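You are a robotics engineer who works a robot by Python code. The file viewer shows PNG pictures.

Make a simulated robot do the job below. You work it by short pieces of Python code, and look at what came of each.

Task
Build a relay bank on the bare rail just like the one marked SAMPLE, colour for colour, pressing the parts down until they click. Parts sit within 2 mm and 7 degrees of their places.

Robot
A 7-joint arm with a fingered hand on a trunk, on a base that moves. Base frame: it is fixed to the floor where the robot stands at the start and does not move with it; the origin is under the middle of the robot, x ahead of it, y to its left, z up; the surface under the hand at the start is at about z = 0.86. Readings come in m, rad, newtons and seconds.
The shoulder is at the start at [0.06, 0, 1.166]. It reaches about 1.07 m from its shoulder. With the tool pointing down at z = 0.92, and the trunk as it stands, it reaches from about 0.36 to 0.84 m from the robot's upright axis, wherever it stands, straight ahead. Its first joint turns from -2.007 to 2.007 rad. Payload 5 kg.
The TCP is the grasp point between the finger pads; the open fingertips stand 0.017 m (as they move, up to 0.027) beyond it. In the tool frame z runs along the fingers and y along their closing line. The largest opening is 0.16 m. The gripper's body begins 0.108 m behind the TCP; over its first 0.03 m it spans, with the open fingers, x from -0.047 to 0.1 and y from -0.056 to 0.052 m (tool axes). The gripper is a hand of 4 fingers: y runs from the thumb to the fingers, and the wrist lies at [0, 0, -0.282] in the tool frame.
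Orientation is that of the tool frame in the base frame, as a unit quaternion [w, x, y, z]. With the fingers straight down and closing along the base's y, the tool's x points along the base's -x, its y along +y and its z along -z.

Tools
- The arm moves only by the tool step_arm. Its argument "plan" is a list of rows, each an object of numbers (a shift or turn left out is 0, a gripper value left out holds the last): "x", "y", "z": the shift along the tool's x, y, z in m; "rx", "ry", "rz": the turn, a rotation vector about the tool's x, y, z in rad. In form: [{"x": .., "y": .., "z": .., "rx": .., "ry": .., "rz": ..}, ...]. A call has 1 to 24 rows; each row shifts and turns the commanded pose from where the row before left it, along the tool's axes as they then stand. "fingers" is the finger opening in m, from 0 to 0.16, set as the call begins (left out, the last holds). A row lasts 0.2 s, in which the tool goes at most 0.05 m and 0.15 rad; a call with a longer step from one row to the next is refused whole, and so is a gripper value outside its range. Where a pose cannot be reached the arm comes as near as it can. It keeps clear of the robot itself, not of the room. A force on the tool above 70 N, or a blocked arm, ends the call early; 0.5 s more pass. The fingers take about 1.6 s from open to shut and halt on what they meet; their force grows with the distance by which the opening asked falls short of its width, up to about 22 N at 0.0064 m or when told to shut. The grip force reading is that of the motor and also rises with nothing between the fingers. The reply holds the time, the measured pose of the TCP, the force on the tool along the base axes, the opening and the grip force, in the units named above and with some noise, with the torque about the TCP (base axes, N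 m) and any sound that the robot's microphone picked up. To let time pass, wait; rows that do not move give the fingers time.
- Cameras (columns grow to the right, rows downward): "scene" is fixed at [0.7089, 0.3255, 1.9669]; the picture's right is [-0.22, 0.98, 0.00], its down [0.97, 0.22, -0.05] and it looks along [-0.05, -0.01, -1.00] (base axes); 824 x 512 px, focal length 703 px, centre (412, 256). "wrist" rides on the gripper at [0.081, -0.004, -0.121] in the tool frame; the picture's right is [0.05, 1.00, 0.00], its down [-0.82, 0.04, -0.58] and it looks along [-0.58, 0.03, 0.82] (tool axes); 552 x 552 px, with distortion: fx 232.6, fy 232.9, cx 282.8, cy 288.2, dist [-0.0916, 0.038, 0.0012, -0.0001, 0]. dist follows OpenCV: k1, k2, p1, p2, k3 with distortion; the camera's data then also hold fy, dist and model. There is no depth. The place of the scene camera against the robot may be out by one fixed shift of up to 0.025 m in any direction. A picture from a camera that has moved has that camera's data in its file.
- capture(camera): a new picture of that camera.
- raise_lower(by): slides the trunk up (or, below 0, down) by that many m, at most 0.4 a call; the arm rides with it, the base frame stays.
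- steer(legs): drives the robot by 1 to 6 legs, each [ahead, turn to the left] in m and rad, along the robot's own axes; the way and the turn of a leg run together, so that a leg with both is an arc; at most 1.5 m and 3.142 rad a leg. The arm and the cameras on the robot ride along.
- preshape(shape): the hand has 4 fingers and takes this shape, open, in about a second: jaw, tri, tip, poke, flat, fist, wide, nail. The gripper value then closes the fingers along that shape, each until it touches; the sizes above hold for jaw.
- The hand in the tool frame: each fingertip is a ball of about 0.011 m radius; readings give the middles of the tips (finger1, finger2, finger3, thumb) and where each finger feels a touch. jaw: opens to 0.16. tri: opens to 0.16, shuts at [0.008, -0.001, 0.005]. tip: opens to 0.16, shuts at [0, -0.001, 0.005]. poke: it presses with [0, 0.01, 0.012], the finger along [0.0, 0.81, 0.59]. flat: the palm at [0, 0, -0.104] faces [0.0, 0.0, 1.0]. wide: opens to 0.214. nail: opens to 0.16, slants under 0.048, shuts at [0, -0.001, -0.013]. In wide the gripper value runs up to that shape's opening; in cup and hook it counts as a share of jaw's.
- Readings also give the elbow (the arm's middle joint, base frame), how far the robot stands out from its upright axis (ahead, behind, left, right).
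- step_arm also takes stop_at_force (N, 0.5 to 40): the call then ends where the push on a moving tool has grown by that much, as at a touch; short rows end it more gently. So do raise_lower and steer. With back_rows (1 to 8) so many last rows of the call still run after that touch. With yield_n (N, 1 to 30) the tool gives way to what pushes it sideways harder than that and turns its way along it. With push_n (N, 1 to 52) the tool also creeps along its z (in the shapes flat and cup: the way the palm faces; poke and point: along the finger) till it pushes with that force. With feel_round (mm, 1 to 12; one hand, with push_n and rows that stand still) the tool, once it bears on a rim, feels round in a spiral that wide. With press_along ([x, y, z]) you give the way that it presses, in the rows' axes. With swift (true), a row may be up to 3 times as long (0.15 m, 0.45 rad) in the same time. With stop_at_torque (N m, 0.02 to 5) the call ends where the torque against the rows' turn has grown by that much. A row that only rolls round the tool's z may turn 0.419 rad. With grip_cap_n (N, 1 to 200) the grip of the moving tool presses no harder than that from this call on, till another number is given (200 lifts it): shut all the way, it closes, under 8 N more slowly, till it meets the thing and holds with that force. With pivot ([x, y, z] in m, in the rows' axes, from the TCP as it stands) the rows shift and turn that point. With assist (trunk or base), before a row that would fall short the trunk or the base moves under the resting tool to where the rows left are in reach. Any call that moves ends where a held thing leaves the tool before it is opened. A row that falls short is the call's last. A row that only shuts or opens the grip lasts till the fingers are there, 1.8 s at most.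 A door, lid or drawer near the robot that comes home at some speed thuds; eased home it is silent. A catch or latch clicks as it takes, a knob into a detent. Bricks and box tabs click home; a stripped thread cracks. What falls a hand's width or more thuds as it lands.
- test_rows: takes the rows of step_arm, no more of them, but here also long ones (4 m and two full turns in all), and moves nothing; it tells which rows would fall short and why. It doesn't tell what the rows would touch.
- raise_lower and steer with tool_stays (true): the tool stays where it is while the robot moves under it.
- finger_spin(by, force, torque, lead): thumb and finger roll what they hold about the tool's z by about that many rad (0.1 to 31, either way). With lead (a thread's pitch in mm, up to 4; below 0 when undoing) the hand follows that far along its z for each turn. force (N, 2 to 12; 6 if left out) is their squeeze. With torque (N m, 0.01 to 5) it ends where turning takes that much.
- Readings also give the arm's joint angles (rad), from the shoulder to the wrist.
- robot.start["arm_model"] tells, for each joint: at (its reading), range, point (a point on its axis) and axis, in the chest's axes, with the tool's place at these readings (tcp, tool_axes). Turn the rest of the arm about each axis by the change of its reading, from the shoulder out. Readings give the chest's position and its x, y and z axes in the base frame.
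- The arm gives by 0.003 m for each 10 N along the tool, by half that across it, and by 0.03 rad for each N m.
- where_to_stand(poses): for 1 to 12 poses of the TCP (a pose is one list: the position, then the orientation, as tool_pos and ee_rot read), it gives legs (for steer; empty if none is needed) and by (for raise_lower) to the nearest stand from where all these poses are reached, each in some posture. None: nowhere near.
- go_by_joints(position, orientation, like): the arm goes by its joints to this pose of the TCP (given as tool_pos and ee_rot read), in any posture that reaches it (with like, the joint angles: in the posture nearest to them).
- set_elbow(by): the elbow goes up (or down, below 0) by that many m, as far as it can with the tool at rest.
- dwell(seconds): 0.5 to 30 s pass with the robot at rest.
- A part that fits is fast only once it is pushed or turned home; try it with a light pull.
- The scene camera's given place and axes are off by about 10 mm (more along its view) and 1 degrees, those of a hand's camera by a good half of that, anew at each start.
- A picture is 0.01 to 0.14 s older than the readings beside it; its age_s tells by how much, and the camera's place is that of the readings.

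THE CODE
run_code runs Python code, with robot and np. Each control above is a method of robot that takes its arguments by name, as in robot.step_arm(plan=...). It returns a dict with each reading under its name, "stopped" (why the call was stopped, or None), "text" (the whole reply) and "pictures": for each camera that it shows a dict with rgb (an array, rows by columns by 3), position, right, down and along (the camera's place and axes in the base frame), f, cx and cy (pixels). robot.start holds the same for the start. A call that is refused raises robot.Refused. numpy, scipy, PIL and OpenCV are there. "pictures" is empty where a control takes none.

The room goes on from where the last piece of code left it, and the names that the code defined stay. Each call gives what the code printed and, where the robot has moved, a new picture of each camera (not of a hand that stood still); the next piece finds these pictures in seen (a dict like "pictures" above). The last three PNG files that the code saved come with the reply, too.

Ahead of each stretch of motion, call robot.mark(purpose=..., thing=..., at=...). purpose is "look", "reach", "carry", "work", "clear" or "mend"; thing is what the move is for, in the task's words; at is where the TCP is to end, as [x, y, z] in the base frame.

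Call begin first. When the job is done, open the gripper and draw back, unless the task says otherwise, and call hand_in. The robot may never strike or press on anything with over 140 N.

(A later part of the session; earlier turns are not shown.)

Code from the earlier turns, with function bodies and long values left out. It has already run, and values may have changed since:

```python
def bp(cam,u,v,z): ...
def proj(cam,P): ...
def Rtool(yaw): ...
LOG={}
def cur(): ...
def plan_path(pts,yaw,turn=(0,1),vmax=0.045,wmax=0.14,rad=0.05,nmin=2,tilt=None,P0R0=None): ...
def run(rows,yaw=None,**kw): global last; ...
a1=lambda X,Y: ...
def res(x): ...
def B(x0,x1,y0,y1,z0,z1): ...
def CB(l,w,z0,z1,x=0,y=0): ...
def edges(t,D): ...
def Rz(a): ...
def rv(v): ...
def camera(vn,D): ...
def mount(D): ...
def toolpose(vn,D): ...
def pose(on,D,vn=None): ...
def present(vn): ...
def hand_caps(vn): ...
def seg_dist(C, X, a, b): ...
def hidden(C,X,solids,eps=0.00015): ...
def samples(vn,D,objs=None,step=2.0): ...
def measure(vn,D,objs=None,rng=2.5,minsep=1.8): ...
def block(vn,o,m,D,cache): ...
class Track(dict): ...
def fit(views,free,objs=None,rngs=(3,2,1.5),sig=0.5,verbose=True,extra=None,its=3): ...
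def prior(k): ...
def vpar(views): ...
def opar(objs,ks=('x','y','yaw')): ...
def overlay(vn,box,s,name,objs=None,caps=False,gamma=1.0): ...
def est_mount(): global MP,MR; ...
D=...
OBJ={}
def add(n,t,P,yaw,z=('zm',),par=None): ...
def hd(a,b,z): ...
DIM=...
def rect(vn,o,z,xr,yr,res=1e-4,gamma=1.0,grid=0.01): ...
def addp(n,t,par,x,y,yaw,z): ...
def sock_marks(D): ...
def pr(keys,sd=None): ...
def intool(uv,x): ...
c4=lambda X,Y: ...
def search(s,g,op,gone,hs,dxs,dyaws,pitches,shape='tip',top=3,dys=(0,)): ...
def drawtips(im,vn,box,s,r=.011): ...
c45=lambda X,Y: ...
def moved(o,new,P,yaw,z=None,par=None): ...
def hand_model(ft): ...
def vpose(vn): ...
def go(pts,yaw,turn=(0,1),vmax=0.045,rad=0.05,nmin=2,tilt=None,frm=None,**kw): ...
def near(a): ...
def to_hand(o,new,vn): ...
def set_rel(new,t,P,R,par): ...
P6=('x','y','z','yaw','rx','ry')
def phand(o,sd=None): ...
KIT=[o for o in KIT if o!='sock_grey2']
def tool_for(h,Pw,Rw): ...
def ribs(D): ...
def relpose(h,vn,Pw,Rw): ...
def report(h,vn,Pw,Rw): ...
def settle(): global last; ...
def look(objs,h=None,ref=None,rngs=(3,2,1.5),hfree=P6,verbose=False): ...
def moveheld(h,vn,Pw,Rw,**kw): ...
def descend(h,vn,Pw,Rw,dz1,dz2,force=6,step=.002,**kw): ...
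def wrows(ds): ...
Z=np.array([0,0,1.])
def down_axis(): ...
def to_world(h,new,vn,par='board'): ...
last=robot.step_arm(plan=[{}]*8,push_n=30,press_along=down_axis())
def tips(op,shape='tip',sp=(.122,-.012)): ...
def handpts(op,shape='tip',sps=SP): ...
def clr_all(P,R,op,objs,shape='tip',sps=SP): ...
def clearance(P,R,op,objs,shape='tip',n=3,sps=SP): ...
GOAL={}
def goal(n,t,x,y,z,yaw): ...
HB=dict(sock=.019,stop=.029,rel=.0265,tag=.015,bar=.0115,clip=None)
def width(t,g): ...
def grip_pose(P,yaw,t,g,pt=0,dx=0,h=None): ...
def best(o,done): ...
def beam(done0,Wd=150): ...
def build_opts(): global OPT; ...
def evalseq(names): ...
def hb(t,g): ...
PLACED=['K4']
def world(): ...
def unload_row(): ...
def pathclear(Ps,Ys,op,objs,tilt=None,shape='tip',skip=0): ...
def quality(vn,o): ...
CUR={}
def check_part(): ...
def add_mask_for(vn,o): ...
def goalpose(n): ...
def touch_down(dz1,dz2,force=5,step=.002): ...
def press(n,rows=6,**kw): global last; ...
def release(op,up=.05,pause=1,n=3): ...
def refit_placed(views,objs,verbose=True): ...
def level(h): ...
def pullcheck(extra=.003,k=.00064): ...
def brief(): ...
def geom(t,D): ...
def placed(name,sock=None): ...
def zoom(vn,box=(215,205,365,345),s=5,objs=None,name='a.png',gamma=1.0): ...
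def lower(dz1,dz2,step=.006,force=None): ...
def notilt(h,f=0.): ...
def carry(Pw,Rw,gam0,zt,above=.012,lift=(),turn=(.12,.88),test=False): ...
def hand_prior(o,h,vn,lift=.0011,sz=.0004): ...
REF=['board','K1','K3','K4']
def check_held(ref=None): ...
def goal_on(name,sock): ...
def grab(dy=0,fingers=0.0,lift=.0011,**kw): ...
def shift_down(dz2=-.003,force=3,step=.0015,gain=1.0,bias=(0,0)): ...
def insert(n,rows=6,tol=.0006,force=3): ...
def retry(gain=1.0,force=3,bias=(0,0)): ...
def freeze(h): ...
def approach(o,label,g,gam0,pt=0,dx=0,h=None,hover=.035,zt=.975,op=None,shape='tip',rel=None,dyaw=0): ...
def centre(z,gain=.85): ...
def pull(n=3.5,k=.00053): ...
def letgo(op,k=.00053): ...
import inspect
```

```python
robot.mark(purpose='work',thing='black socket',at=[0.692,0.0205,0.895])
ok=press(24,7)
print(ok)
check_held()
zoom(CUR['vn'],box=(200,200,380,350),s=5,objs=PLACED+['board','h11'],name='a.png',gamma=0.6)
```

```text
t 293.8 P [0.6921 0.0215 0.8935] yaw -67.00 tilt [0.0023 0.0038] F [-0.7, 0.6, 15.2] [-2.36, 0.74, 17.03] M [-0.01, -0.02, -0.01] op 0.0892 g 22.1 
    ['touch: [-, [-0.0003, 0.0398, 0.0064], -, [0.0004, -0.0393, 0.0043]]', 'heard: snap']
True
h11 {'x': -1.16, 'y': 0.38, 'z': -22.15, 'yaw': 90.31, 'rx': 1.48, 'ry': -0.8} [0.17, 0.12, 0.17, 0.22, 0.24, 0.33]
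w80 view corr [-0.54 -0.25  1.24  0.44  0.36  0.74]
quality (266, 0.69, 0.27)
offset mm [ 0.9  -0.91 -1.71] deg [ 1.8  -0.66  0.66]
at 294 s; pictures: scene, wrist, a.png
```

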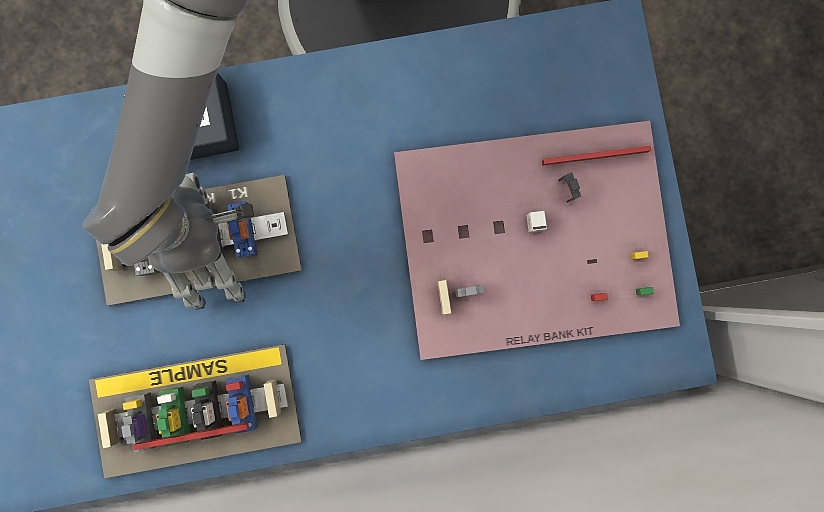

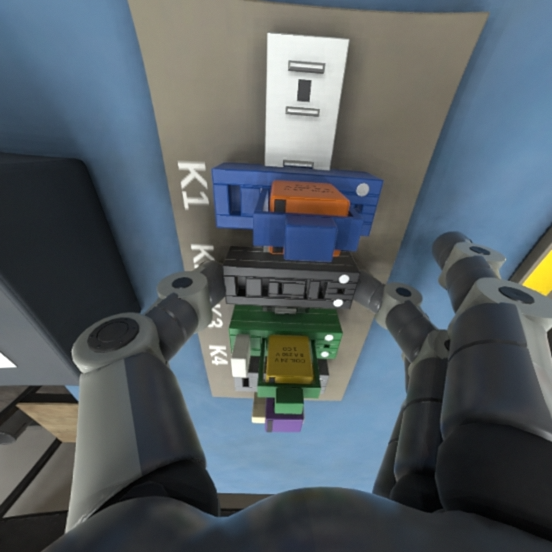

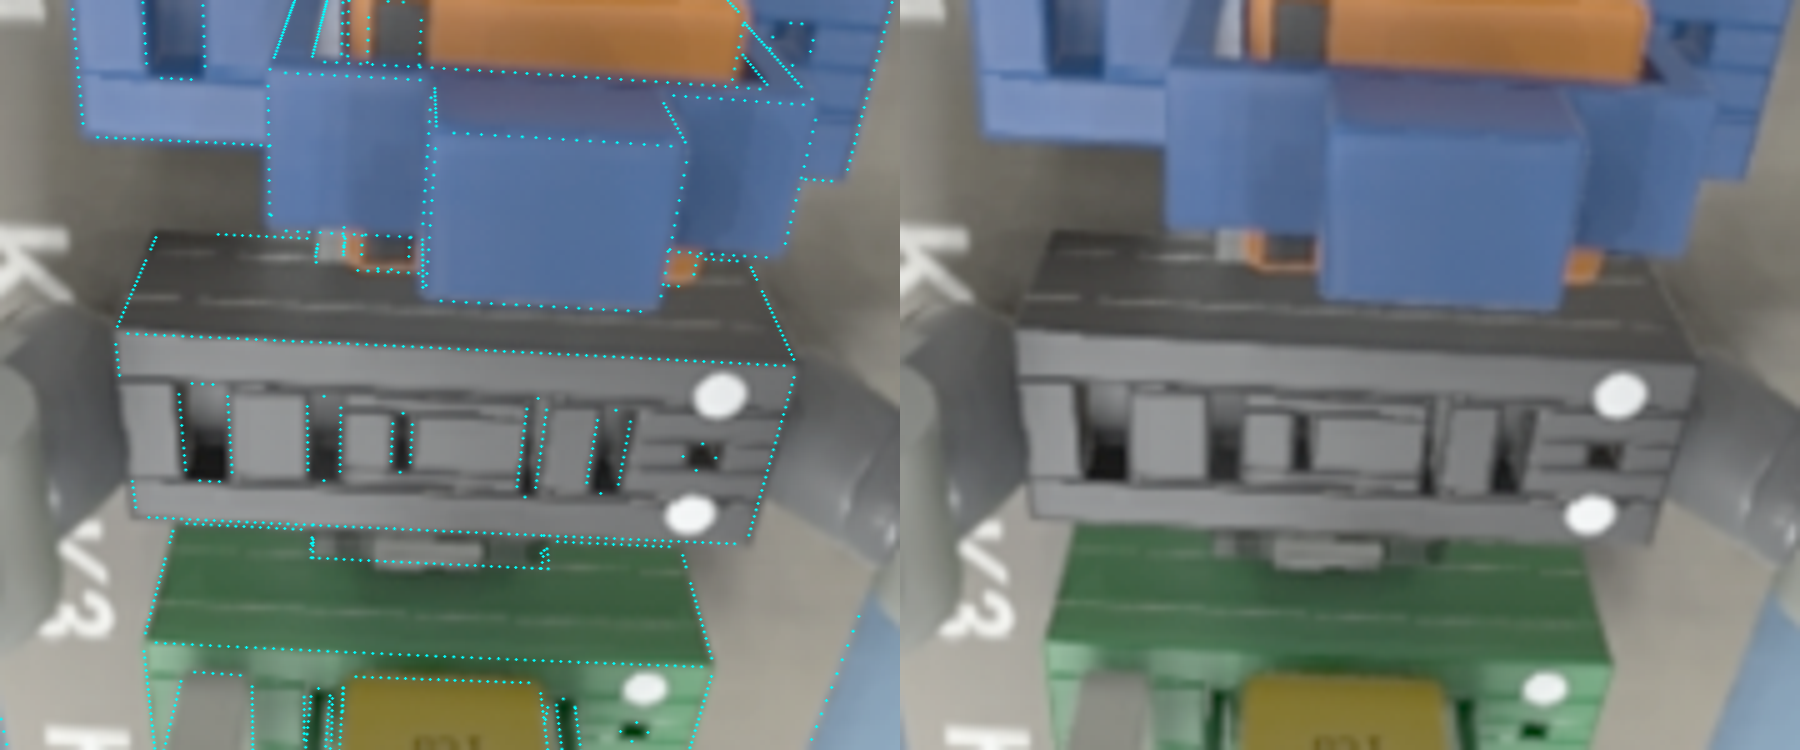

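```python
held=pull(5)
print('held',held)
if held:
    placed('K2')
    print([round(D['K2.'+p]*1000,2) for p in P6])
    letgo(.10)
    brief()
    vn=look(PLACED+['board'],ref=REF)
    print(vn)
```

```text
t 294.6 P [0.6912 0.021  0.8949] yaw -66.95 tilt [0.0042 0.0071] F [2.6, -1.9, -2.8] [1.78, -1.73, -1.97] M [0.02, -0.09, -0.04] op 0.0892 g 22.2 
    ['touch: [-, [-0.0003, 0.0401, 0.0064], -, [-0.0002, -0.0396, 0.0036]]']
t 295.3 P [0.6913 0.0221 0.8963] yaw -67.00 tilt [0.0035 0.0089] F [1.6, -0.9, -5.8] [0.67, -0.5, -5.85] M [0.03, -0.09, 0.02] op 0.0891 g 21.5 
    ['touch: [-, [-0.001, 0.0396, 0.0059], -, [0.0, -0.0408, 0.0041]]']
held -5.85
held True
K2 {'x': 0.4, 'y': 24.7, 'z': 1.5, 'yaw': 0.66, 'rx': 0.0, 'ry': 0.0} 
[0.4, 24.7, 1.5, 11.58, 0.0, 0.0]
t 296.8 P [0.692  0.0215 0.9313] yaw -66.98 tilt [0.0048 0.0077] F [0.1, -0.2, -0.3]  M [-0.03, 0.01, 0.01] op 0.0986 g 0.1 
t 296.8 P [0.692  0.0215 0.9313] yaw -66.98 tilt [0.0048 0.0077] F [0.1, -0.2, -0.3]  M [-0.03, 0.01, 0.01] op 0.0986 g 0.1 
w81 view corr [-1.56  1.11  0.41  0.76  0.17  0.25]
w81
at 297 s; pictures: scene, wrist
```

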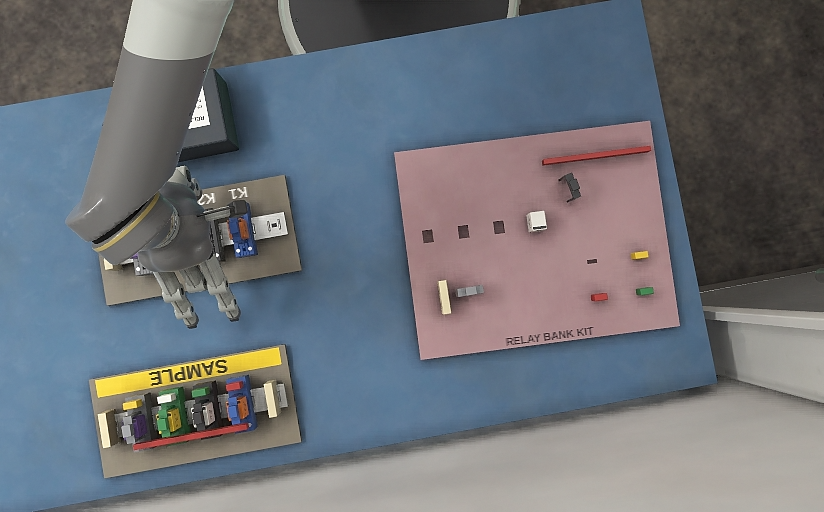

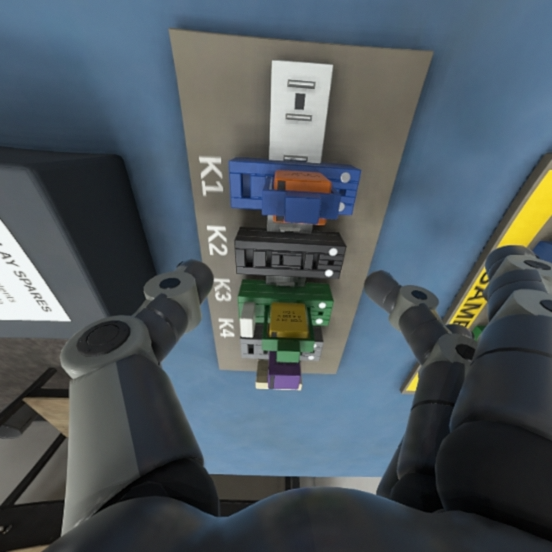

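```python
fit(['w81'],vpar(['w81'])+opar(['K2'],P6),objs=PLACED+['board'],rngs=(4,3,2,1.5))
print([round(D['K2.'+p]*1000,2) for p in P6],quality('w81','K2'))
print([round(D['w81.'+p]*1000,2) for p in 'abcdef'])
zoom('w81',box=(215,145,375,385),s=4,objs=PLACED+['board'],name='a.png',gamma=0.6)
print(KIT)
for o in KIT: print(o,OBJ[o],[round(D[o+'.'+p],4) for p in P6 if o+'.'+p in D])
print(GOAL)
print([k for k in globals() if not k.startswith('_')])
```

```text
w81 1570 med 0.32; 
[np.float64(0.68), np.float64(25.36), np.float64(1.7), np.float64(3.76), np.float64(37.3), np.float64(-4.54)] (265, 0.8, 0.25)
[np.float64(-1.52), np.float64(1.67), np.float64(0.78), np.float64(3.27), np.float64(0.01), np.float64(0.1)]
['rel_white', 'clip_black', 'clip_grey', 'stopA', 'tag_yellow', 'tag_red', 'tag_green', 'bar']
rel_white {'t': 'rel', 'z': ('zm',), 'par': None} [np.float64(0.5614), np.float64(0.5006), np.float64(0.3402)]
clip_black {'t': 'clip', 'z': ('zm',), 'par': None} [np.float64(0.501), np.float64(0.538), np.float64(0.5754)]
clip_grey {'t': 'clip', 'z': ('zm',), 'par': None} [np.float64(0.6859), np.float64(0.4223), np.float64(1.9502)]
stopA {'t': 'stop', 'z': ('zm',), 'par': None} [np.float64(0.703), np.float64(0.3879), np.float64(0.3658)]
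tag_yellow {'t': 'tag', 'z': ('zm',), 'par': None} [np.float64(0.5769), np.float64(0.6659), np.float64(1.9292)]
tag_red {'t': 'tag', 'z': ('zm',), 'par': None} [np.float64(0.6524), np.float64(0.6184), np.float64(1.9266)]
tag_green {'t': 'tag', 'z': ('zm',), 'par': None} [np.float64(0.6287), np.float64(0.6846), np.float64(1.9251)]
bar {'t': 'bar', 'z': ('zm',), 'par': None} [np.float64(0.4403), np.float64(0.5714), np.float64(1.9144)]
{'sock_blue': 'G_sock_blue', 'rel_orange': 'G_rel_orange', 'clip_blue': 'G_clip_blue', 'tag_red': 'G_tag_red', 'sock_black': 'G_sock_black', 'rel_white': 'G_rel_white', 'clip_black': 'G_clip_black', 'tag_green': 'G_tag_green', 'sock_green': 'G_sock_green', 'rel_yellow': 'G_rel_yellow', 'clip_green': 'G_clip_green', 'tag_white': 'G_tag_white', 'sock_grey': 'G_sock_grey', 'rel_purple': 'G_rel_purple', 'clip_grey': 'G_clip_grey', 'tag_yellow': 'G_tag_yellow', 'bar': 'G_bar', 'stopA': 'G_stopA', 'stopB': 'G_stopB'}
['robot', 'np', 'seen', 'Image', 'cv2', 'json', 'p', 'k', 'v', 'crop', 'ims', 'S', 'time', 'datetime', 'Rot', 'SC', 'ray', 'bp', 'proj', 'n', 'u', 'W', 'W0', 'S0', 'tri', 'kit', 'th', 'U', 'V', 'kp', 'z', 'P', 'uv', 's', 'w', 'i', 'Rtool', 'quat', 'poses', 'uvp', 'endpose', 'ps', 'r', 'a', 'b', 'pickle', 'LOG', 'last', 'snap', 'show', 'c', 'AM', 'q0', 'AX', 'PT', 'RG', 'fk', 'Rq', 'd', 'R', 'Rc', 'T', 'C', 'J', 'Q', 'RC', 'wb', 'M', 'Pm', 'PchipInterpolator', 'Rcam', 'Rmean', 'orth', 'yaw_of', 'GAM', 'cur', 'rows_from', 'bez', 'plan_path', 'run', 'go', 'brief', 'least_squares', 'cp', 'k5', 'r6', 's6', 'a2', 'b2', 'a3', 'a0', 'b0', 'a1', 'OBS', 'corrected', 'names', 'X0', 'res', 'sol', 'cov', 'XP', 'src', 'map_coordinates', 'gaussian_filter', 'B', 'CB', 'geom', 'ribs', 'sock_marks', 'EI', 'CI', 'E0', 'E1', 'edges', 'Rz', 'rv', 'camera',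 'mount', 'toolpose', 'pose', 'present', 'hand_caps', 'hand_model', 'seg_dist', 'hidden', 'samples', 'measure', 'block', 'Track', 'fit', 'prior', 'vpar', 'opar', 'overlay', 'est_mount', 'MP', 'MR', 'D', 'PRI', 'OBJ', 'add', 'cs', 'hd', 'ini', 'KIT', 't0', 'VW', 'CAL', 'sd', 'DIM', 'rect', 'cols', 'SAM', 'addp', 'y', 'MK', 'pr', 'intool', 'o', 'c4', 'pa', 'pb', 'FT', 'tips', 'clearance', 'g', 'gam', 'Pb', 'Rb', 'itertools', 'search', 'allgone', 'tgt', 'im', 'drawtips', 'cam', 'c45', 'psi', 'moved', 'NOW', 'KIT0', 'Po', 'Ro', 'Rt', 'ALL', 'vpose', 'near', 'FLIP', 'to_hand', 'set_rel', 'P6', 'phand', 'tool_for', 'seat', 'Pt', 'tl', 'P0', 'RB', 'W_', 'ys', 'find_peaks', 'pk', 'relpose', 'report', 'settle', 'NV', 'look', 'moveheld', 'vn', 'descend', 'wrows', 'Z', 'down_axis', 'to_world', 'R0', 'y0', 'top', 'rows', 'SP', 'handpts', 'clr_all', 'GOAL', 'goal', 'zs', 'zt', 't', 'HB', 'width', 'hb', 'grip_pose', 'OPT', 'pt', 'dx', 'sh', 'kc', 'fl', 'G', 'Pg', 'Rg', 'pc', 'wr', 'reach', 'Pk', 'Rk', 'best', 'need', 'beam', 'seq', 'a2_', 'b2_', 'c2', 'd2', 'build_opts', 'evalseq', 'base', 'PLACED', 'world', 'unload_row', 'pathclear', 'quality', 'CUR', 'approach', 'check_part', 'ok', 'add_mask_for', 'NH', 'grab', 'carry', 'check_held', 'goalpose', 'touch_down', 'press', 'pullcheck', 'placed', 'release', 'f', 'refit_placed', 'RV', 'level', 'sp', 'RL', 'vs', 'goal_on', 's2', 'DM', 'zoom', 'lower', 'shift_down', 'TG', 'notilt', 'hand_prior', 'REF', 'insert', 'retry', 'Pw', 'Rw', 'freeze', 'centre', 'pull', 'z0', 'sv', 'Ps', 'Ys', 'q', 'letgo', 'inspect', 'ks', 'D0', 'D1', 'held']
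at 297 s; pictures: a.png
```

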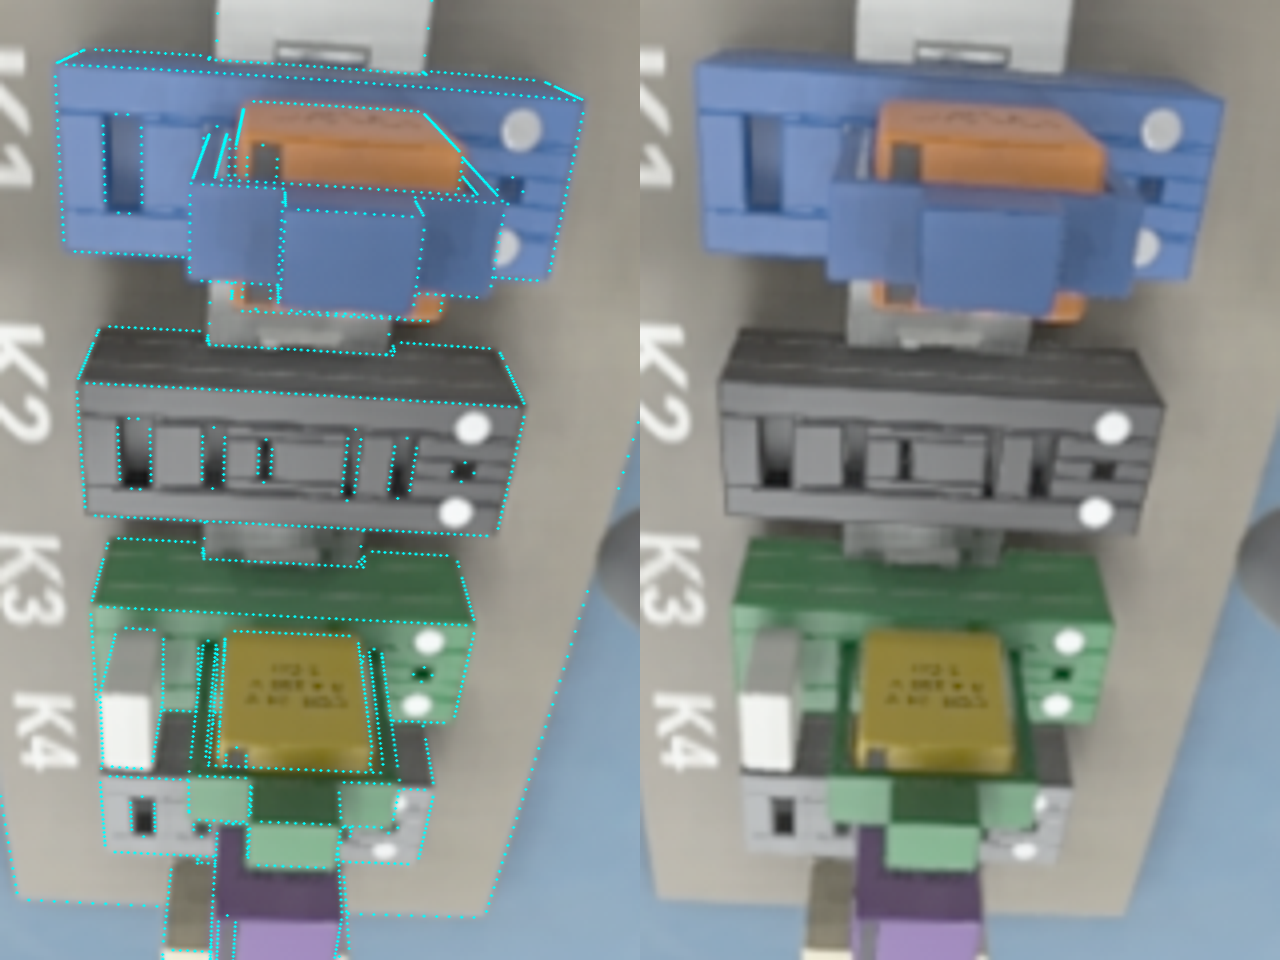

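```python
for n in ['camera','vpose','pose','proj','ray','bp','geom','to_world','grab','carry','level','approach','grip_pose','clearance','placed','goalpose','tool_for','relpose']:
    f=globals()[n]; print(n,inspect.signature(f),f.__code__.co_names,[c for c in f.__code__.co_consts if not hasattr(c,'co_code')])
print(DIM)
print(LOG['w81'].keys())
print(geom('bar') if True else None)
print(HB,width)
```

```text
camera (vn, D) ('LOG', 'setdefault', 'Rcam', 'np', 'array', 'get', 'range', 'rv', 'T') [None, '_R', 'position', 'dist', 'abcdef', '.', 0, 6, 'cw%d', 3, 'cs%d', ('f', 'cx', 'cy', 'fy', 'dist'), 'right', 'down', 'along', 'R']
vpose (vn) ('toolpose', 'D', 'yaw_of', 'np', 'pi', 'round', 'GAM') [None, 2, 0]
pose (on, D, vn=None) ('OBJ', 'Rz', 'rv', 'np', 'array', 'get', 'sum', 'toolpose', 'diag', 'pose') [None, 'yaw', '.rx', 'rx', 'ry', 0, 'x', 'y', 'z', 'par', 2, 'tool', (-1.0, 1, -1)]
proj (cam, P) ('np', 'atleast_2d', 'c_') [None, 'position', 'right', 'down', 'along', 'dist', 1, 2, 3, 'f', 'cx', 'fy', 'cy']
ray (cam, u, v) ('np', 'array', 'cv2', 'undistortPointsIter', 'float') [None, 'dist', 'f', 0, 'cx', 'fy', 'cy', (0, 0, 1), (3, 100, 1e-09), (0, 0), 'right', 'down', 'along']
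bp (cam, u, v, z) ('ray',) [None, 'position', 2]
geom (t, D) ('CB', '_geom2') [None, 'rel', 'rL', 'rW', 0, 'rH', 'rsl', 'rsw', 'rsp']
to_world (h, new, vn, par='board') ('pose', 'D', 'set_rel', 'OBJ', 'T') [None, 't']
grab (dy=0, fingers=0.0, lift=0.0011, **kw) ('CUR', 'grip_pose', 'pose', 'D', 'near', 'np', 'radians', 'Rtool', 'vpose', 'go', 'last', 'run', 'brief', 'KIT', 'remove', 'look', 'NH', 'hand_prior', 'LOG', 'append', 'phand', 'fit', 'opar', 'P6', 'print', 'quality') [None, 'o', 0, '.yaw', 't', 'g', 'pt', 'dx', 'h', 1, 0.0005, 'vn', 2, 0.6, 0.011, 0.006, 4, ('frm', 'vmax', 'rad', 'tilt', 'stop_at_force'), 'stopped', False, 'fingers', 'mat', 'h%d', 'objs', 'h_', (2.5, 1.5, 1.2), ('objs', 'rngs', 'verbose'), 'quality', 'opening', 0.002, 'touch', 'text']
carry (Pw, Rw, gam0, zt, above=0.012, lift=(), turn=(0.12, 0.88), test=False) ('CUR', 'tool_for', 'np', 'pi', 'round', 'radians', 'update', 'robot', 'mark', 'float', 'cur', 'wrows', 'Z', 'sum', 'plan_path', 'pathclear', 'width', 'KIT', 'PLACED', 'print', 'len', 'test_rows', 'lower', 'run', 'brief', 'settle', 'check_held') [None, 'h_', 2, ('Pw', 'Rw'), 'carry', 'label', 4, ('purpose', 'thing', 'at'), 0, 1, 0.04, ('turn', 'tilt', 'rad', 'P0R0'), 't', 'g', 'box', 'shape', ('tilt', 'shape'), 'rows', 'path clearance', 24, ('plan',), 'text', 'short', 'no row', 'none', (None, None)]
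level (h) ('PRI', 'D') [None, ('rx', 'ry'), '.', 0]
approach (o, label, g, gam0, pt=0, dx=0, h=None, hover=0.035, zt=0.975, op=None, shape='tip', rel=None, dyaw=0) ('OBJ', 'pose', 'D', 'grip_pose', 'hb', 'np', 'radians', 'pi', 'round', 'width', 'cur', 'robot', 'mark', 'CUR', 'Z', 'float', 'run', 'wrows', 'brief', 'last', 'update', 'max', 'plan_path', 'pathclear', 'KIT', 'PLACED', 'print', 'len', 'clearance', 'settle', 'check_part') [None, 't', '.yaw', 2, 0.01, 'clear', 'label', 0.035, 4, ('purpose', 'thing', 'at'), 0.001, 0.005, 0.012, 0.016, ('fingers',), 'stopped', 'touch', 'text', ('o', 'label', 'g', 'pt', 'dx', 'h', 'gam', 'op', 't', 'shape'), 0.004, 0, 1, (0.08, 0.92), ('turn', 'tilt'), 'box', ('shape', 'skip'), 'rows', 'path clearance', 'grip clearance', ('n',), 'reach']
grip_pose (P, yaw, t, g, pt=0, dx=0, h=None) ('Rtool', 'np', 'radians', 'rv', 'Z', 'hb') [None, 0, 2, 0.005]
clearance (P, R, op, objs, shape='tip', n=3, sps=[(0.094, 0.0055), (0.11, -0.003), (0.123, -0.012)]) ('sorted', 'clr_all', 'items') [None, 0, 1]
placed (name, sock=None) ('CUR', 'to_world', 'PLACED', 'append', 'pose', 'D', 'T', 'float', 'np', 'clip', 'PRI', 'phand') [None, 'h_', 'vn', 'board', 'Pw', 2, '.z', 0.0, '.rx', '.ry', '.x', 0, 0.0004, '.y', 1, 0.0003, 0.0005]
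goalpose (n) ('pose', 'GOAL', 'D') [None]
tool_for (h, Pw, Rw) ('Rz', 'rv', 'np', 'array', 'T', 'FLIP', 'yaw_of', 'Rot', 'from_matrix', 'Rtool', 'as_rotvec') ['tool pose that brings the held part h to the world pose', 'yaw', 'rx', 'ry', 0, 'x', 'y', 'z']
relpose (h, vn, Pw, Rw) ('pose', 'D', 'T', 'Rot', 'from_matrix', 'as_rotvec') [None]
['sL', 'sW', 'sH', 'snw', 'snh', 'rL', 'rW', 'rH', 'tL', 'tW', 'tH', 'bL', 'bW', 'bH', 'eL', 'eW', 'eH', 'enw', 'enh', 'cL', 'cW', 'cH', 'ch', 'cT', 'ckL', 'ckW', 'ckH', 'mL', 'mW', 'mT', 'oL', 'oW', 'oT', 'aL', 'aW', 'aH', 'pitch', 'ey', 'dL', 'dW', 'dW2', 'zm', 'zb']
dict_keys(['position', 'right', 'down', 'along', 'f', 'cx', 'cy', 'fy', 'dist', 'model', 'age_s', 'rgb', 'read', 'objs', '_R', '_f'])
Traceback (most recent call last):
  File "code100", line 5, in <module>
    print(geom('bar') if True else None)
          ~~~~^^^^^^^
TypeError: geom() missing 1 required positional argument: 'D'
at 297 s; pictures: none, as the robot has not moved
```

```python
print({k:round(D[k]*1000,2) for k in DIM})
print(geom('bar',D))
print(geom('sock',D))
print(HB, [width(t,g) for t,g in [('bar',0),('rel',90),('tag',90),('clip',90),('stop',90)]])
def screws(vn,socks):
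    cam=camera(vn,D)
    im=LOG[vn]['rgb'].astype(float).min(2)
    Pb,Rb=pose('board',D)
    out={}
    for s in socks:
        Ps,Rs=pose(s,D)
        for sy in (-1,1):
            p=Ps+Rs@np.array([0.033,sy*0.009,D['sH']])
            u,v=proj(cam,p)[0]
            x0,y0=int(round(u)),int(round(v))
            w=im[y0-8:y0+9,x0-8:x0+9]
            m=np.clip(w-(np.median(w)+w.max())/2,0,None)
            yy,xx=np.mgrid[-8:9,-8:9]
            uu,vv=x0+(m*xx).sum()/m.sum(),y0+(m*yy).sum()/m.sum()
            out[s,sy]=(uu,vv,(m>0).sum())
    return out
print(screws('w81',['K1','K2','K3','K4']))
print(camera('w81',D))
```

```text
{'sL': np.float64(80.07), 'sW': np.float64(27.93), 'sH': np.float64(26.36), 'snw': np.float64(36.69), 'snh': np.float64(6.66), 'rL': np.float64(27.77), 'rW': np.float64(21.85), 'rH': np.float64(33.93), 'tL': np.float64(19.95), 'tW': np.float64(9.96), 'tH': np.float64(21.78), 'bL': np.float64(166.02), 'bW': np.float64(7.69), 'bH': np.float64(13.64), 'eL': np.float64(49.89), 'eW': np.float64(11.84), 'eH': np.float64(36.01), 'enw': np.float64(35.74), 'enh': np.float64(6.93), 'cL': np.float64(37.95), 'cW': np.float64(11.9), 'cH': np.float64(43.9), 'ch': np.float64(40.88), 'cT': np.float64(2.89), 'ckL': np.float64(15.73), 'ckW': np.float64(11.76), 'ckH': np.float64(53.75), 'mL': np.float64(321.0), 'mW': np.float64(401.05), 'mT': np.float64(12.95), 'oL': np.float64(149.6), 'oW': np.float64(299.9), 'oT': np.float64(7.29), 'aL': np.float64(34.73), 'aW': np.float64(280.11), 'aH': np.float64(7.62), 'pitch': 50.0, 'ey': 122.5, 'dL': np.float64(5.8), 'dW': np.float64(23.72), 'dW2': np.float64(7.5), 'zm': np.float64(874.69), 'zb': np.float64(871.17)}
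([[[np.float64(-0.08300949882807011), np.float64(-0.0038441538455989445), 0], [np.float64(0.08300949882807011), np.float64(0.0038441538455989445), np.float64(0.013638132676422337)]]], [])
([[[np.float64(-0.04003560073828437), np.float64(-0.013966063406575026), np.float64(0.0066643931332527615)], [np.float64(0.04003560073828437), np.float64(0.013966063406575026), np.float64(0.026357019533818176)]], [[np.float64(-0.04003560073828437), np.float64(-0.013966063406575026), 0], [np.float64(-0.01834394911379249), np.float64(0.013966063406575026), np.float64(0.0066643931332527615)]], [[np.float64(0.01834394911379249), np.float64(-0.013966063406575026), 0], [np.float64(0.04003560073828437), np.float64(0.013966063406575026), np.float64(0.0066643931332527615)]]], [[[np.float64(-0.03304132857701963), np.float64(-0.007395188484896886), np.float64(0.026357019533818176)], [np.float64(-0.027180710497586698), np.float64(0.007395188484896886), np.float64(0.026357019533818176)]], [[np.float64(-0.017614630438224133), np.float64(-0.006445578843842077), np.float64(0.026357019533818176)], [np.float64(-0.013577801687371108), np.float64(0.006445578843842077), np.float64(0.026357019533818176)]], [[np.float64(0.01751067452036546), np.float64(-0.006445578843842077), np.float64(0.026357019533818176)], [np.float64(0.021547503271218484), np.float64(0.006445578843842077), np.float64(0.026357019533818176)]], [[np.float64(-0.007239574703712329), np.float64(-0.004510265639346102), np.float64(0.026357019533818176)], [np.float64(-0.004852361541893104), np.float64(0.004510265639346102), np.float64(0.026357019533818176)]], [[np.float64(0.008785234374887454), np.float64(-0.007591875323007901), np.float64(0.026357019533818176)], [np.float64(0.011172447536706681), np.float64(0.007591875323007901), np.float64(0.026357019533818176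)]], [[np.float64(0.028918430905151216), np.float64(-0.002060196703850094), np.float64(0.026357019533818176)], [np.float64(0.033038824312851406), np.float64(0.002060196703850094), np.float64(0.026357019533818176)]]])
{'sock': 0.019, 'stop': 0.029, 'rel': 0.0275, 'tag': 0.016, 'bar': 0.0115, 'clip': None} [0.008, 0.027, 0.019, 0.038, 0.05]
{('K1', -1): (np.float64(341.1881589618816), np.float64(206.5498783454988), np.int64(33)), ('K1', 1): (np.float64(344.5903454384411), np.float64(177.15987599645703), np.int64(70)), ('K2', -1): (np.float64(328.40259214256787), np.float64(272.6840826245444), np.int64(40)), ('K2', 1): (np.float64(332.69652109548485), np.float64(251.5440414507772), np.int64(48)), ('K3', -1): (np.float64(318.6934201012292), np.float64(320.8792480115691), np.int64(28)), ('K3', 1): (np.float64(321.7986577181208), np.float64(305.0115924344112), np.int64(30)), ('K4', -1): (np.float64(310.7154742096506), np.float64(357.23793677204657), np.int64(20)), ('K4', 1): (np.float64(314.84166666666664), np.float64(345.4), np.int64(11))}
{'f': 232.6, 'cx': 282.8, 'cy': 288.2, 'fy': 232.9, 'dist': array([-0.0916,  0.038 ,  0.0012, -0.0001,  0.    ]), 'position': array([0.6504, 0.0928, 1.0524]), 'right': array([ 0.8977,  0.4407, -0.0019]), 'down': array([ 0.364 , -0.739 ,  0.5668]), 'along': array([ 0.2484, -0.5095, -0.8238]), 'R': array([[ 0.8977,  0.364 ,  0.2484],
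       [ 0.4407, -0.739 , -0.5095],
       [-0.0019,  0.5668, -0.8238]])}
at 297 s; pictures: none, as the robot has not moved
```

```python
Pb,Rb=pose('board',D)
for vn in ['w77','w78','w79','w80','w81']:
    cam=camera(vn,D)
    sc=screws(vn,['K1','K2','K3','K4'] if vn=='w81' else ['K1','K3'])
    print(vn,{k:np.round((Rb.T@(bp(cam,u,v,D['zb']+0.0015+D['sH']+0.0003)-Pb))[:2]*1000,2).tolist() for k,(u,v,n) in sc.items()})
```

```text
w77 {('K1', -1): [36.45, 62.88], ('K1', 1): [30.58, 84.3], ('K3', -1): [31.43, -33.92], ('K3', 1): [31.54, -16.03]}
w78 {('K1', -1): [36.41, 61.94], ('K1', 1): [30.57, 84.56], ('K3', -1): [31.49, -33.87], ('K3', 1): [31.5, -15.93]}
w79 {('K1', -1): [35.3, 63.27], ('K1', 1): [30.72, 84.59], ('K3', -1): [31.47, -33.94], ('K3', 1): [31.48, -15.7]}
w80 {('K1', -1): [36.64, 63.25], ('K1', 1): [30.72, 84.4], ('K3', -1): [31.45, -33.97], ('K3', 1): [31.51, -15.76]}
w81 {('K1', -1): [31.71, 66.01], ('K1', 1): [30.45, 83.99], ('K2', -1): [31.59, 15.73], ('K2', 1): [31.74, 33.58], ('K3', -1): [31.46, -33.95], ('K3', 1): [31.4, -15.94], ('K4', -1): [30.89, -83.75], ('K4', 1): [32.55, -65.93]}
at 297 s; pictures: none, as the robot has not moved
```

```python
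D['K2.x']=0.00065; D['K2.y']=0.0251; D['K2.z']=0.0015; D['K2.rx']=0.017; D['K2.ry']=0.0; D['K2.yaw']=0.003
if 'K2' not in REF: REF.append('K2')
Pk,Rk=pose('bar',D)
print(Pk, goalpose('bar'), OBJ['G_bar'],[round(D['G_bar.'+p]*1000,2) for p in P6 if 'G_bar.'+p in D])
for fl in (180,0):
  for dx in (-0.006,0,0.006):
    for op in (0.016,0.022,0.03):
        G=grip_pose(Pk,D['bar.yaw']-np.radians(fl),'bar',0,0,dx,0.0115)
        print(fl,dx,op,clearance(*G,op,[o for o in KIT if o!='bar'],'jaw'))
Pg,Rg=goalpose('bar')
yg=np.arctan2(Rg[1,0],Rg[0,0])
print(np.degrees(yg))
for dx in (-0.008,-0.005,0,0.005,0.008):
    for op in (0.008,0.02):
        G=grip_pose(Pg,yg-np.pi,'bar',0,0,dx,0.0115)
        print(dx,op,np.round(Rb.T@(G[0]-Pb)*1000,1),clearance(*G,op,PLACED+['box'],'jaw'))
```

```text
[0.4403 0.5714 0.8747] (array([0.7271, 0.0118, 0.8991]), array([[-0.3862, -0.9224,  0.    ],
       [ 0.9224, -0.3862,  0.    ],
       [ 0.    ,  0.    ,  1.    ]])) {'t': 'bar', 'z': None, 'par': 'board'} [31.0, 0, np.float64(27.94), 1570.8]
180 -0.006 0.016 [(-2.8, 'clip_black', 'f3'), (54.9, 'rel_white', 'f3'), (94.0, 'tag_yellow', 'f1')]
180 -0.006 0.022 [(-3.4, 'clip_black', 'f3'), (54.5, 'rel_white', 'f3'), (92.1, 'tag_yellow', 'f1')]
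180 -0.006 0.03 [(-3.6, 'clip_black', 'f3'), (52.6, 'rel_white', 'f3'), (90.1, 'tag_yellow', 'f1')]
180 0 0.016 [(2.3, 'clip_black', 'f3'), (60.0, 'rel_white', 'f3'), (93.7, 'tag_yellow', 'f1')]
180 0 0.022 [(2.5, 'clip_black', 'f3'), (59.5, 'rel_white', 'f3'), (91.8, 'tag_yellow', 'f1')]
180 0 0.03 [(2.4, 'clip_black', 'f3'), (57.9, 'rel_white', 'f3'), (89.8, 'tag_yellow', 'f1')]
180 0.006 0.016 [(6.9, 'clip_black', 'f3'), (65.2, 'rel_white', 'f3'), (93.6, 'tag_yellow', 'f1')]
180 0.006 0.022 [(7.4, 'clip_black', 'f3'), (64.7, 'rel_white', 'f3'), (91.7, 'tag_yellow', 'f1')]
180 0.006 0.03 [(7.7, 'clip_black', 'f3'), (63.4, 'rel_white', 'f3'), (89.7, 'tag_yellow', 'f1')]
0 -0.006 0.016 [(32.8, 'clip_black', 'th'), (90.5, 'rel_white', 'th'), (94.5, 'tag_yellow', 'th')]
0 -0.006 0.022 [(33.2, 'clip_black', 'th'), (90.2, 'rel_white', 'th'), (92.4, 'tag_yellow', 'th')]
0 -0.006 0.03 [(33.7, 'clip_black', 'th'), (90.2, 'rel_white', 'th'), (91.2, 'tag_yellow', 'th')]
0 0 0.016 [(27.1, 'clip_black', 'th'), (85.0, 'rel_white', 'th'), (96.0, 'tag_yellow', 'th')]
0 0 0.022 [(27.6, 'clip_black', 'th'), (84.7, 'rel_white', 'th'), (94.0, 'tag_yellow', 'th')]
0 0 0.03 [(28.2, 'clip_black', 'th'), (84.7, 'rel_white', 'th'), (92.8, 'tag_yellow', 'th')]
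0 0.006 0.016 [(21.5, 'clip_black', 'th'), (79.5, 'rel_white', 'th'), (97.9, 'tag_yellow', 'th')]
0 0.006 0.022 [(22.0, 'clip_black', 'th'), (79.2, 'rel_white', 'th'), (95.9, 'tag_yellow', 'th')]
0 0.006 0.03 [(22.7, 'clip_black', 'th'), (79.2, 'rel_white', 'th'), (94.7, 'tag_yellow', 'th')]
112.71748403644686
-0.008 0.008 [31.  -8.  44.4] [(-11.0, 'R3', 'th'), (-7.0, 'C3', 'th'), (0.9, 'K3', 'th')]
-0.008 0.02 [31.  -8.  44.4] [(-10.8, 'R3', 'th'), (-7.0, 'C3', 'th'), (0.9, 'K3', 'th')]
-0.005 0.008 [31.  -5.  44.4] [(-8.3, 'R3', 'th'), (-4.0, 'C3', 'th'), (1.0, 'K2', 'f1')]
-0.005 0.02 [31.  -5.  44.4] [(-8.2, 'R3', 'th'), (-4.0, 'C3', 'th'), (1.9, 'K3', 'th')]
0 0.008 [31.  -0.  44.4] [(-3.5, 'R3', 'th'), (0.9, 'K2', 'f1'), (1.0, 'C3', 'th')]
0 0.02 [31.  -0.  44.4] [(-3.4, 'R3', 'th'), (1.0, 'C3', 'th'), (4.6, 'K2', 'f1')]
0.005 0.008 [31.   5.  44.4] [(0.9, 'K2', 'f1'), (1.0, 'K3', 'f3'), (1.4, 'R3', 'th')]
0.005 0.02 [31.   5.  44.4] [(1.5, 'R3', 'th'), (2.0, 'K2', 'th'), (4.6, 'K3', 'f3')]
0.008 0.008 [31.   8.  44.4] [(0.8, 'K2', 'f1'), (1.0, 'K3', 'f3'), (4.4, 'R3', 'th')]
0.008 0.02 [31.   8.  44.4] [(1.1, 'K2', 'th'), (4.5, 'R3', 'th'), (4.6, 'K3', 'f3')]
at 297 s; pictures: none, as the robot has not moved
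```

```python
import dis,io,contextlib
def dd(f):
    s=io.StringIO(); dis.dis(f,file=s,depth=0); 
    out=[]
    for l in s.getvalue().splitlines():
        t=l.split()
        if not t: continue
        op=[x for x in t if x.isupper() and len(x)>3]
        arg=l[l.find('(')+1:l.rfind(')')] if '(' in l else ''
        if op:
            o=op[0]
            if o.startswith('LOAD'): out.append(arg.replace(' + NULL','').replace('|self',''))
            elif o.startswith('STORE'): out.append('=>'+arg+';')
            elif o.startswith('CALL'): out.append('()')
            elif o.startswith('BINARY_OP'): out.append(arg)
            elif o.startswith('BINARY_SUB'): out.append('[]')
            elif o.startswith('RETURN'): out.append('RET')
            elif 'JUMP' in o: out.append('<'+o[:12]+'>')
    print(f.__name__,':',' '.join(out),'\n')
for f in [grip_pose,approach,grab,check_part,carry,tool_for,hand_prior,plan_path,pathclear]: dd(f)
```

```text
grip_pose : Rtool yaw np radians g () + () =>R0, R0; rv 0 np radians pt () 0 () @ =>Rt, P; Z h <POP_JUMP_IF_> hb t, g () * + R0 None None 0 [] dx * + Rt None None 2 [] 0.005 * - Rt RET 

approach : OBJ o [] 't' [] =>t, g; dyaw + =>g; pose o D () =>P, _; grip_pose P D o '.yaw' + [] t, g pt, dx h <POP_JUMP_IF_> hb t, g dyaw - () () =>Pg; =>Rg; D o '.yaw' + [] np radians g () + =>gam; gam 2 np pi * np round np radians gam0 () gam - 2 np pi * / () * += =>gam; op <POP_JUMP_IF_> width t, g dyaw - () 0.01 + =>op; =>pre; cur () =>P0; =>R0; =>y0; rel <POP_JUMP_IF_> robot mark 'clear' CUR 'label' [] P0 Z 0.035 * + x =>x; round float x () 4 () <JUMP_BACKWAR> =>x; ('purpose', 'thing', 'at') () run wrows Z 0.001 * Z 0.001 * Z 0.005 * Z 0.012 * Z 0.016 * () rel ('fingers',) () brief () last 'stopped' [] <POP_JUMP_IF_> 'touch' last 'text' [] <POP_JUMP_IF_>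  cur () =>P0; =>R0; =>y0; CUR update o, label g, pt dx, h <POP_JUMP_IF_> hb t, g dyaw - () op, t shape ('o', 'label', 'g', 'pt', 'dx', 'h', 'gam', 'op', 't', 'shape') () zt P0 2 [] - 0.004 <POP_JUMP_IF_> P0 0 [] P0 1 [] zt <JUMP_FORWARD> 0 [] Pg 1 [] max zt Pg 2 [] hover + 0.005 + () Pg Z hover * + + =>pts; plan_path pts gam (0.08, 0.92) 0 np radians pt () 0 ('turn', 'tilt') () =>rows; =>Ps; =>Ys; pathclear Ps Ys op KIT PLACED + 'box' + shape 1 ('shape', 'skip') () =>pc; print 'rows' len rows () 'path clearance' pc 'grip clearance' clearance Pg Rg op KIT k =>k; k o <JUMP_BACKWAR> <JUMP_BACKWAR> =>k; shape 2 ('n',) () () pc 0 [] 0 [] 4 <POP_JUMP_IF_>  mark 'reach' label Pg x =>x; round float x () 4 () <JUMP_BACKWAR> =>x; ('purpose', 'thing', 'at') () run rows gam op ('fingers',) () brief () settle () check_part () RET =>x; =>k; =>x; 

grab : CUR =>c, c; 'o' [] =>o; grip_pose pose o D () 0 [] D o '.yaw' + [] c 't' [] c 'g' [] c 'pt' [] c 'dx' [] c 'h' [] () =>Pg, Rg; near D o '.yaw' + [] np radians c 'g' [] () + () =>gam; Pg Rtool gam () None None 1 [] dy 0.0005 + * + =>Pg; vpose c 'vn' [] () 0 [] =>P0; go Pg 0 [] Pg 1 [] Pg 2 [] P0 2 [] Pg 2 [] - 0.6 * + Pg gam, c 'vn' [] 0.011 0.006 0 np radians c 'pt' [] () 0 4 ('frm', 'vmax', 'rad', 'tilt', 'stop_at_force') () last 'stopped' [] <POP_JUMP_IF_> RET run 'fingers' fingers kw () brief () KIT remove o () look KIT 'mat' + () =>vn; 'h%d' NH 0 [] % =>h; NH 0 [] 1 += =>; hand_prior o, h vn, lift () LOG vn [] 'objs' [] append h () h, c 'h_' =>; vn, c 'vn' =>; phand h () fit vn opar h P6 () h (2.5, 1.5, 1.2) False ('objs', 'rngs', 'verbose') () =>sd; phand h, sd () print 'quality' quality vn, h () () last 'opening' [] 0.002 <POP_JUMP_IF_> 'touch' last 'text' [] RET 

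check_part : CUR 'o' [] =>o; look KIT 'mat' + () =>vn; pose o D () 0 [] =>P0; D o '.yaw' + [] =>y0; fit vn opar o () o (2, 1.5) False ('objs', 'rngs', 'verbose') () =>sd; pose o D () 0 [] P0 - =>d; quality vn, o () =>q; print o 'moved' np round d 1000.0 * 2 () round np degrees D o '.yaw' + [] y0 - () 2 () 'quality' q 'tips' last 'fingertips' [] () vn CUR 'vn' =>; np linalg norm d () 0.002 <POP_JUMP_IF_> q 1 [] 0.4 RET 

carry : CUR =>c, c; 'h_' [] =>h; tool_for h, Pw Rw () =>Pt, y; =>tl, y; 2 np pi * np round np radians gam0 () y - 2 np pi * / () * += =>y, c; update Pw, Rw ('Pw', 'Rw') () robot mark 'carry' c 'label' [] Pt x =>x; round float x () 4 () <JUMP_BACKWAR> =>x; ('purpose', 'thing', 'at') () cur () =>P0, R0; =>y0; wrows lift k =>k; Z k * <JUMP_BACKWAR> =>k; () =>pre; P0 Z sum lift () * + =>P0; P0 0 [] P0 1 [] zt Pt 0 [] Pt 1 [] zt Pt Z above * + =>pts; plan_path pts y, turn tl 0.04 P0, R0 y0 ('turn', 'tilt', 'rad', 'P0R0') () =>rows; =>Ps; =>Ys; pathclear Ps Ys width c 't' [] c 'g' [] () KIT PLACED + 'box' + tl, c 'shape' [] ('tilt', 'shape') () =>pc; print 'rows' len rows () 'path clearance' pc () test <POP_JUMP_IF_> len pre rows + () 24 <POP_JUMP_IF_> robot test_rows pre rows + ('plan',) () 'text' [] =>t; print t () 'short' t <POP_JUMP_IF_> 'no row' t lower () <POP_JUMP_IF_> 'none' t lower () <POP_JUMP_IF_> RET run pre rows + y () brief () settle () check_held () RET =>x; =>k; 

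tool_for : h <code object <lambda> at 0x7f0aec673c30, file "code26", line 17> =>g; Rz g 'yaw' () () rv g 'rx' () g 'ry' () 0 () @ =>Rh; np array g 'x' () g 'y' () g 'z' () () =>Ph; Rw, Rh T @ =>Rt, Pw; Rt, Ph @ - =>P, Rt; FLIP @ =>Rt; yaw_of Rt () =>y, P; y Rot from_matrix Rtool y () T Rt @ () as_rotvec () RET 

hand_prior : to_hand o, h vn () D h '.z' + [] lift += =>; D h '.y' + [] 0.0003 += =>; PRI update h '.z' + D h '.z' + [] sz h '.x' + D h '.x' + [] 0.0008 h '.yaw' + D h '.yaw' + [] 0.02 h '.rx' + D h '.rx' + [] 0.02 h '.ry' + D h '.ry' + [] 0.02 () RET 

plan_path : P0R0 <POP_JUMP_IF_> cur () <JUMP_FORWARD> P0R0 =>P0, R0; =>y0; P0 pts q =>q; np array q float () <JUMP_BACKWAR> =>q; + =>Q; Q 0 [] None [] =>D; range 1 len Q () 1 - () =>i; Q, i 1 - [] Q, i [] - =>a; Q, i 1 + [] Q, i [] - =>b; np linalg norm a () np linalg norm b () =>lb; =>la; min rad la i 1 <POP_JUMP_IF_> 0.5 <JUMP_FORWARD> 0.55 * () =>ra; min rad lb i len Q () 2 - <POP_JUMP_IF_> 0.5 <JUMP_FORWARD> () =>rb; D append bez Q, i [] a la / ra * + Q, i [] Q, i [] b lb / rb * + np linspace 0 1 20 () () () <JUMP_BACKWAR> D append Q -1 [] None [] () np vstack D () =>D; np r_ 0 np cumsum np linalg norm np diff D 0 ('axis',) () 1 ('axis',) () 1e-09 + () [] =>s; np linspace 0 1 600 () =>f; np c_ range 3 () k =>k; np interp f s -1 [] * s D None None k [] () <JUMP_BACKWAR> =>k; [] T =>X; np clip f turn 0 [] - turn 1 [] turn 0 [] - / 0 1 () =>g; y0, yaw y0 - g * + =>Y; np maximum np linalg norm np diff X 0 ('axis',) () 1 ('axis',) () vmax / np abs np diff Y () () wmax / () =>cost; np r_ 0 np cumsum cost 1e-09 + () [] =>c; nmin =>n; minimum 1 np minimum np arange n () 0.8 + n np arange n () - 0.4 - () 2.2 / () =>prof; prof sum () c -1 [] <POP_JUMP_IF_> n 24 <POP_JUMP_IF_> c -1 [] 24 <POP_JUMP_IF_> 1 += =>n; <JUMP_BACKWAR>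 sum () c -1 [] <POP_JUMP_IF_> prof sum () c -1 [] <POP_JUMP_IF_> minimum 1 prof 1.05 * () =>prof; prof sum () c -1 [] <POP_JUMP_IF_> <JUMP_BACKWAR> cumsum prof () prof sum () / c -1 [] * =>cs; np interp cs c f () =>ff; np c_ range 3 () k =>k; np interp ff f X None None k [] () <JUMP_BACKWAR> =>k; [] T =>Ps; np interp ff f Y () =>Ys; Rot from_matrix Rtool y0 () T R0 @ () as_rotvec () =>e0; tilt <POP_JUMP_IF_> np zeros 3 () <JUMP_FORWARD> array tilt float () zip Ys ff () y k =>y; =>k; Rtool y () Rot from_rotvec e0 1 k - * e1 k * + () as_matrix () @ <JUMP_BACKWAR> =>y; =>k; rows_from P0, R0 Ps Rs () Ps Ys RET =>q; =>k; =>k; =>k; =>y; 

pathclear : enumerate zip Ps, Ys () () i P y =>i; =>P, y; i, skip <POP_JUMP_IF_> <JUMP_BACKWAR> clearance P Rtool y () rv tilt <POP_JUMP_IF_> tilt <JUMP_FORWARD> (0, 0, 0) () @ op, objs shape 1 ('n',) () 0 [] i <JUMP_BACKWAR> =>r; =>P; =>i; =>y; min r () RET =>y; =>P; =>i;
at 297 s; pictures: none, as the robot has not moved
```

```python
ROLL=-0.062
def bar_grip(dx=0.009,h=0.012):
    Pk,_=pose('bar',D)
    gam=near(D['bar.yaw']-np.pi)
    Rt=Rtool(gam)@rv((ROLL,0,0))
    return Pk+Z*h+Rtool(gam)[:,0]*dx-Rt@np.array([0,-0.001,0.0052]),Rt,gam
Pg,Rg,gam=bar_grip()
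print(Pg,np.degrees(gam),clearance(Pg,Rg,0.022,[o for o in KIT if o!='bar'],'jaw'))
P0,R0,y0=cur()
print('open jaw here',clearance(P0,R0,0.16,PLACED+['box'],'jaw'))
pts=[[P0[0],P0[1],0.995],[Pg[0],Pg[1],0.995],Pg+Z*0.04]
rows,Ps,Ys=plan_path(pts,gam,(0.08,0.92),tilt=(ROLL,0,0))
print(len(rows),pathclear(Ps,Ys,0.022,KIT+PLACED+['box'],shape='jaw',skip=2),pathclear(Ps[:5],Ys[:5],0.12,KIT+PLACED+['box'],shape='jaw'))
print(robot.test_rows(plan=rows)['text'])
robot.mark(purpose='reach',thing='red bar',at=[round(float(x),4) for x in Pg])
r=robot.preshape(shape='jaw'); print(r['text'])
dd(run); dd(cur); dd(settle)
```

```text
[0.4379 0.5801 0.8919] -70.31386242864693 [(10.5, 'clip_black', 'f3'), (68.0, 'rel_white', 'f3'), (95.9, 'tag_yellow', 'f1')]
open jaw here [(24.2, 'box', 'th'), (46.0, 'K2', 'th'), (47.9, 'K3', 'f3')]
18 ((15.7, 'clip_black', 'f3'), 17) ((41.6, 'K2', 'th'), 0)
every row is in reach
fingertips at the last pose, as now bent (base frame): [[0.54, 0.649, 0.952], [0.494, 0.601, 0.93], [0.559, 0.592, 0.949], [0.38, 0.56, 0.924]]
time: 297.7
tool_pos: [0.6919, 0.0211, 0.9307]
ee_rot: [-0.005, 0.552, 0.834, 0.0]
contact_force: [0.1, -0.3, -1.7]
moment: [-0.01, 0.01, 0.03]
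opening: 0.1592
grasp_force: 0.2
shape: jaw
fingertips: [[0.0291, 0.0929, 0.0047], [-0.0002, 0.0895, 0.0063], [-0.0305, 0.0923, 0.0058], [-0.0003, -0.0907, 0.0046]]
joint angles: [0.667, 0.829, -0.117, 1.335, -0.211, 1.164, -1.045]
elbow: [0.3634, 0.1258, 1.3977]
trunk travel left (down, up): [-0.774, 0.216]
robot x, y, heading: [0.0081, 0.162, 0.479]
stands out: [0.653, 0.302, 0.345, 0.507]
chest position: [0.0021, 0.1626, 1.1662]
chest axes: [[0.8869, 0.4619, -0.0001], [-0.4619, 0.8869, 0.0001], [0.0001, -0.0001, 1.0]]
run : range 0 len rows () 24 () =>i; robot step_arm () 'plan' rows, i i 24 + kw () =>last; last 'stopped' [] <POP_JUMP_IF_> <JUMP_BACKWAR> <JUMP_FORWARD> yaw <POP_JUMP_IF_> yaw GAM 0 =>; last RET 

cur : last =>r; fk r 'joint angles' [] r 'chest position' [] r 'chest axes' [] () =>P, R; Rq r 'ee_rot' [] () =>R2; 0.7 np array r 'tool_pos' [] () * 0.3 P * + =>Pm; Rmean orth R () R2 0.4 0.6 () =>Rm; yaw_of Rm () =>y, y; 2 np pi * np round GAM 0 [] y - 2 np pi * / () * += =>y, y; GAM 0 =>; Pm, Rm y RET 

settle : robot dwell 0.5 ('seconds',) () =>last; RET
at 298 s; pictures: scene, wrist
```

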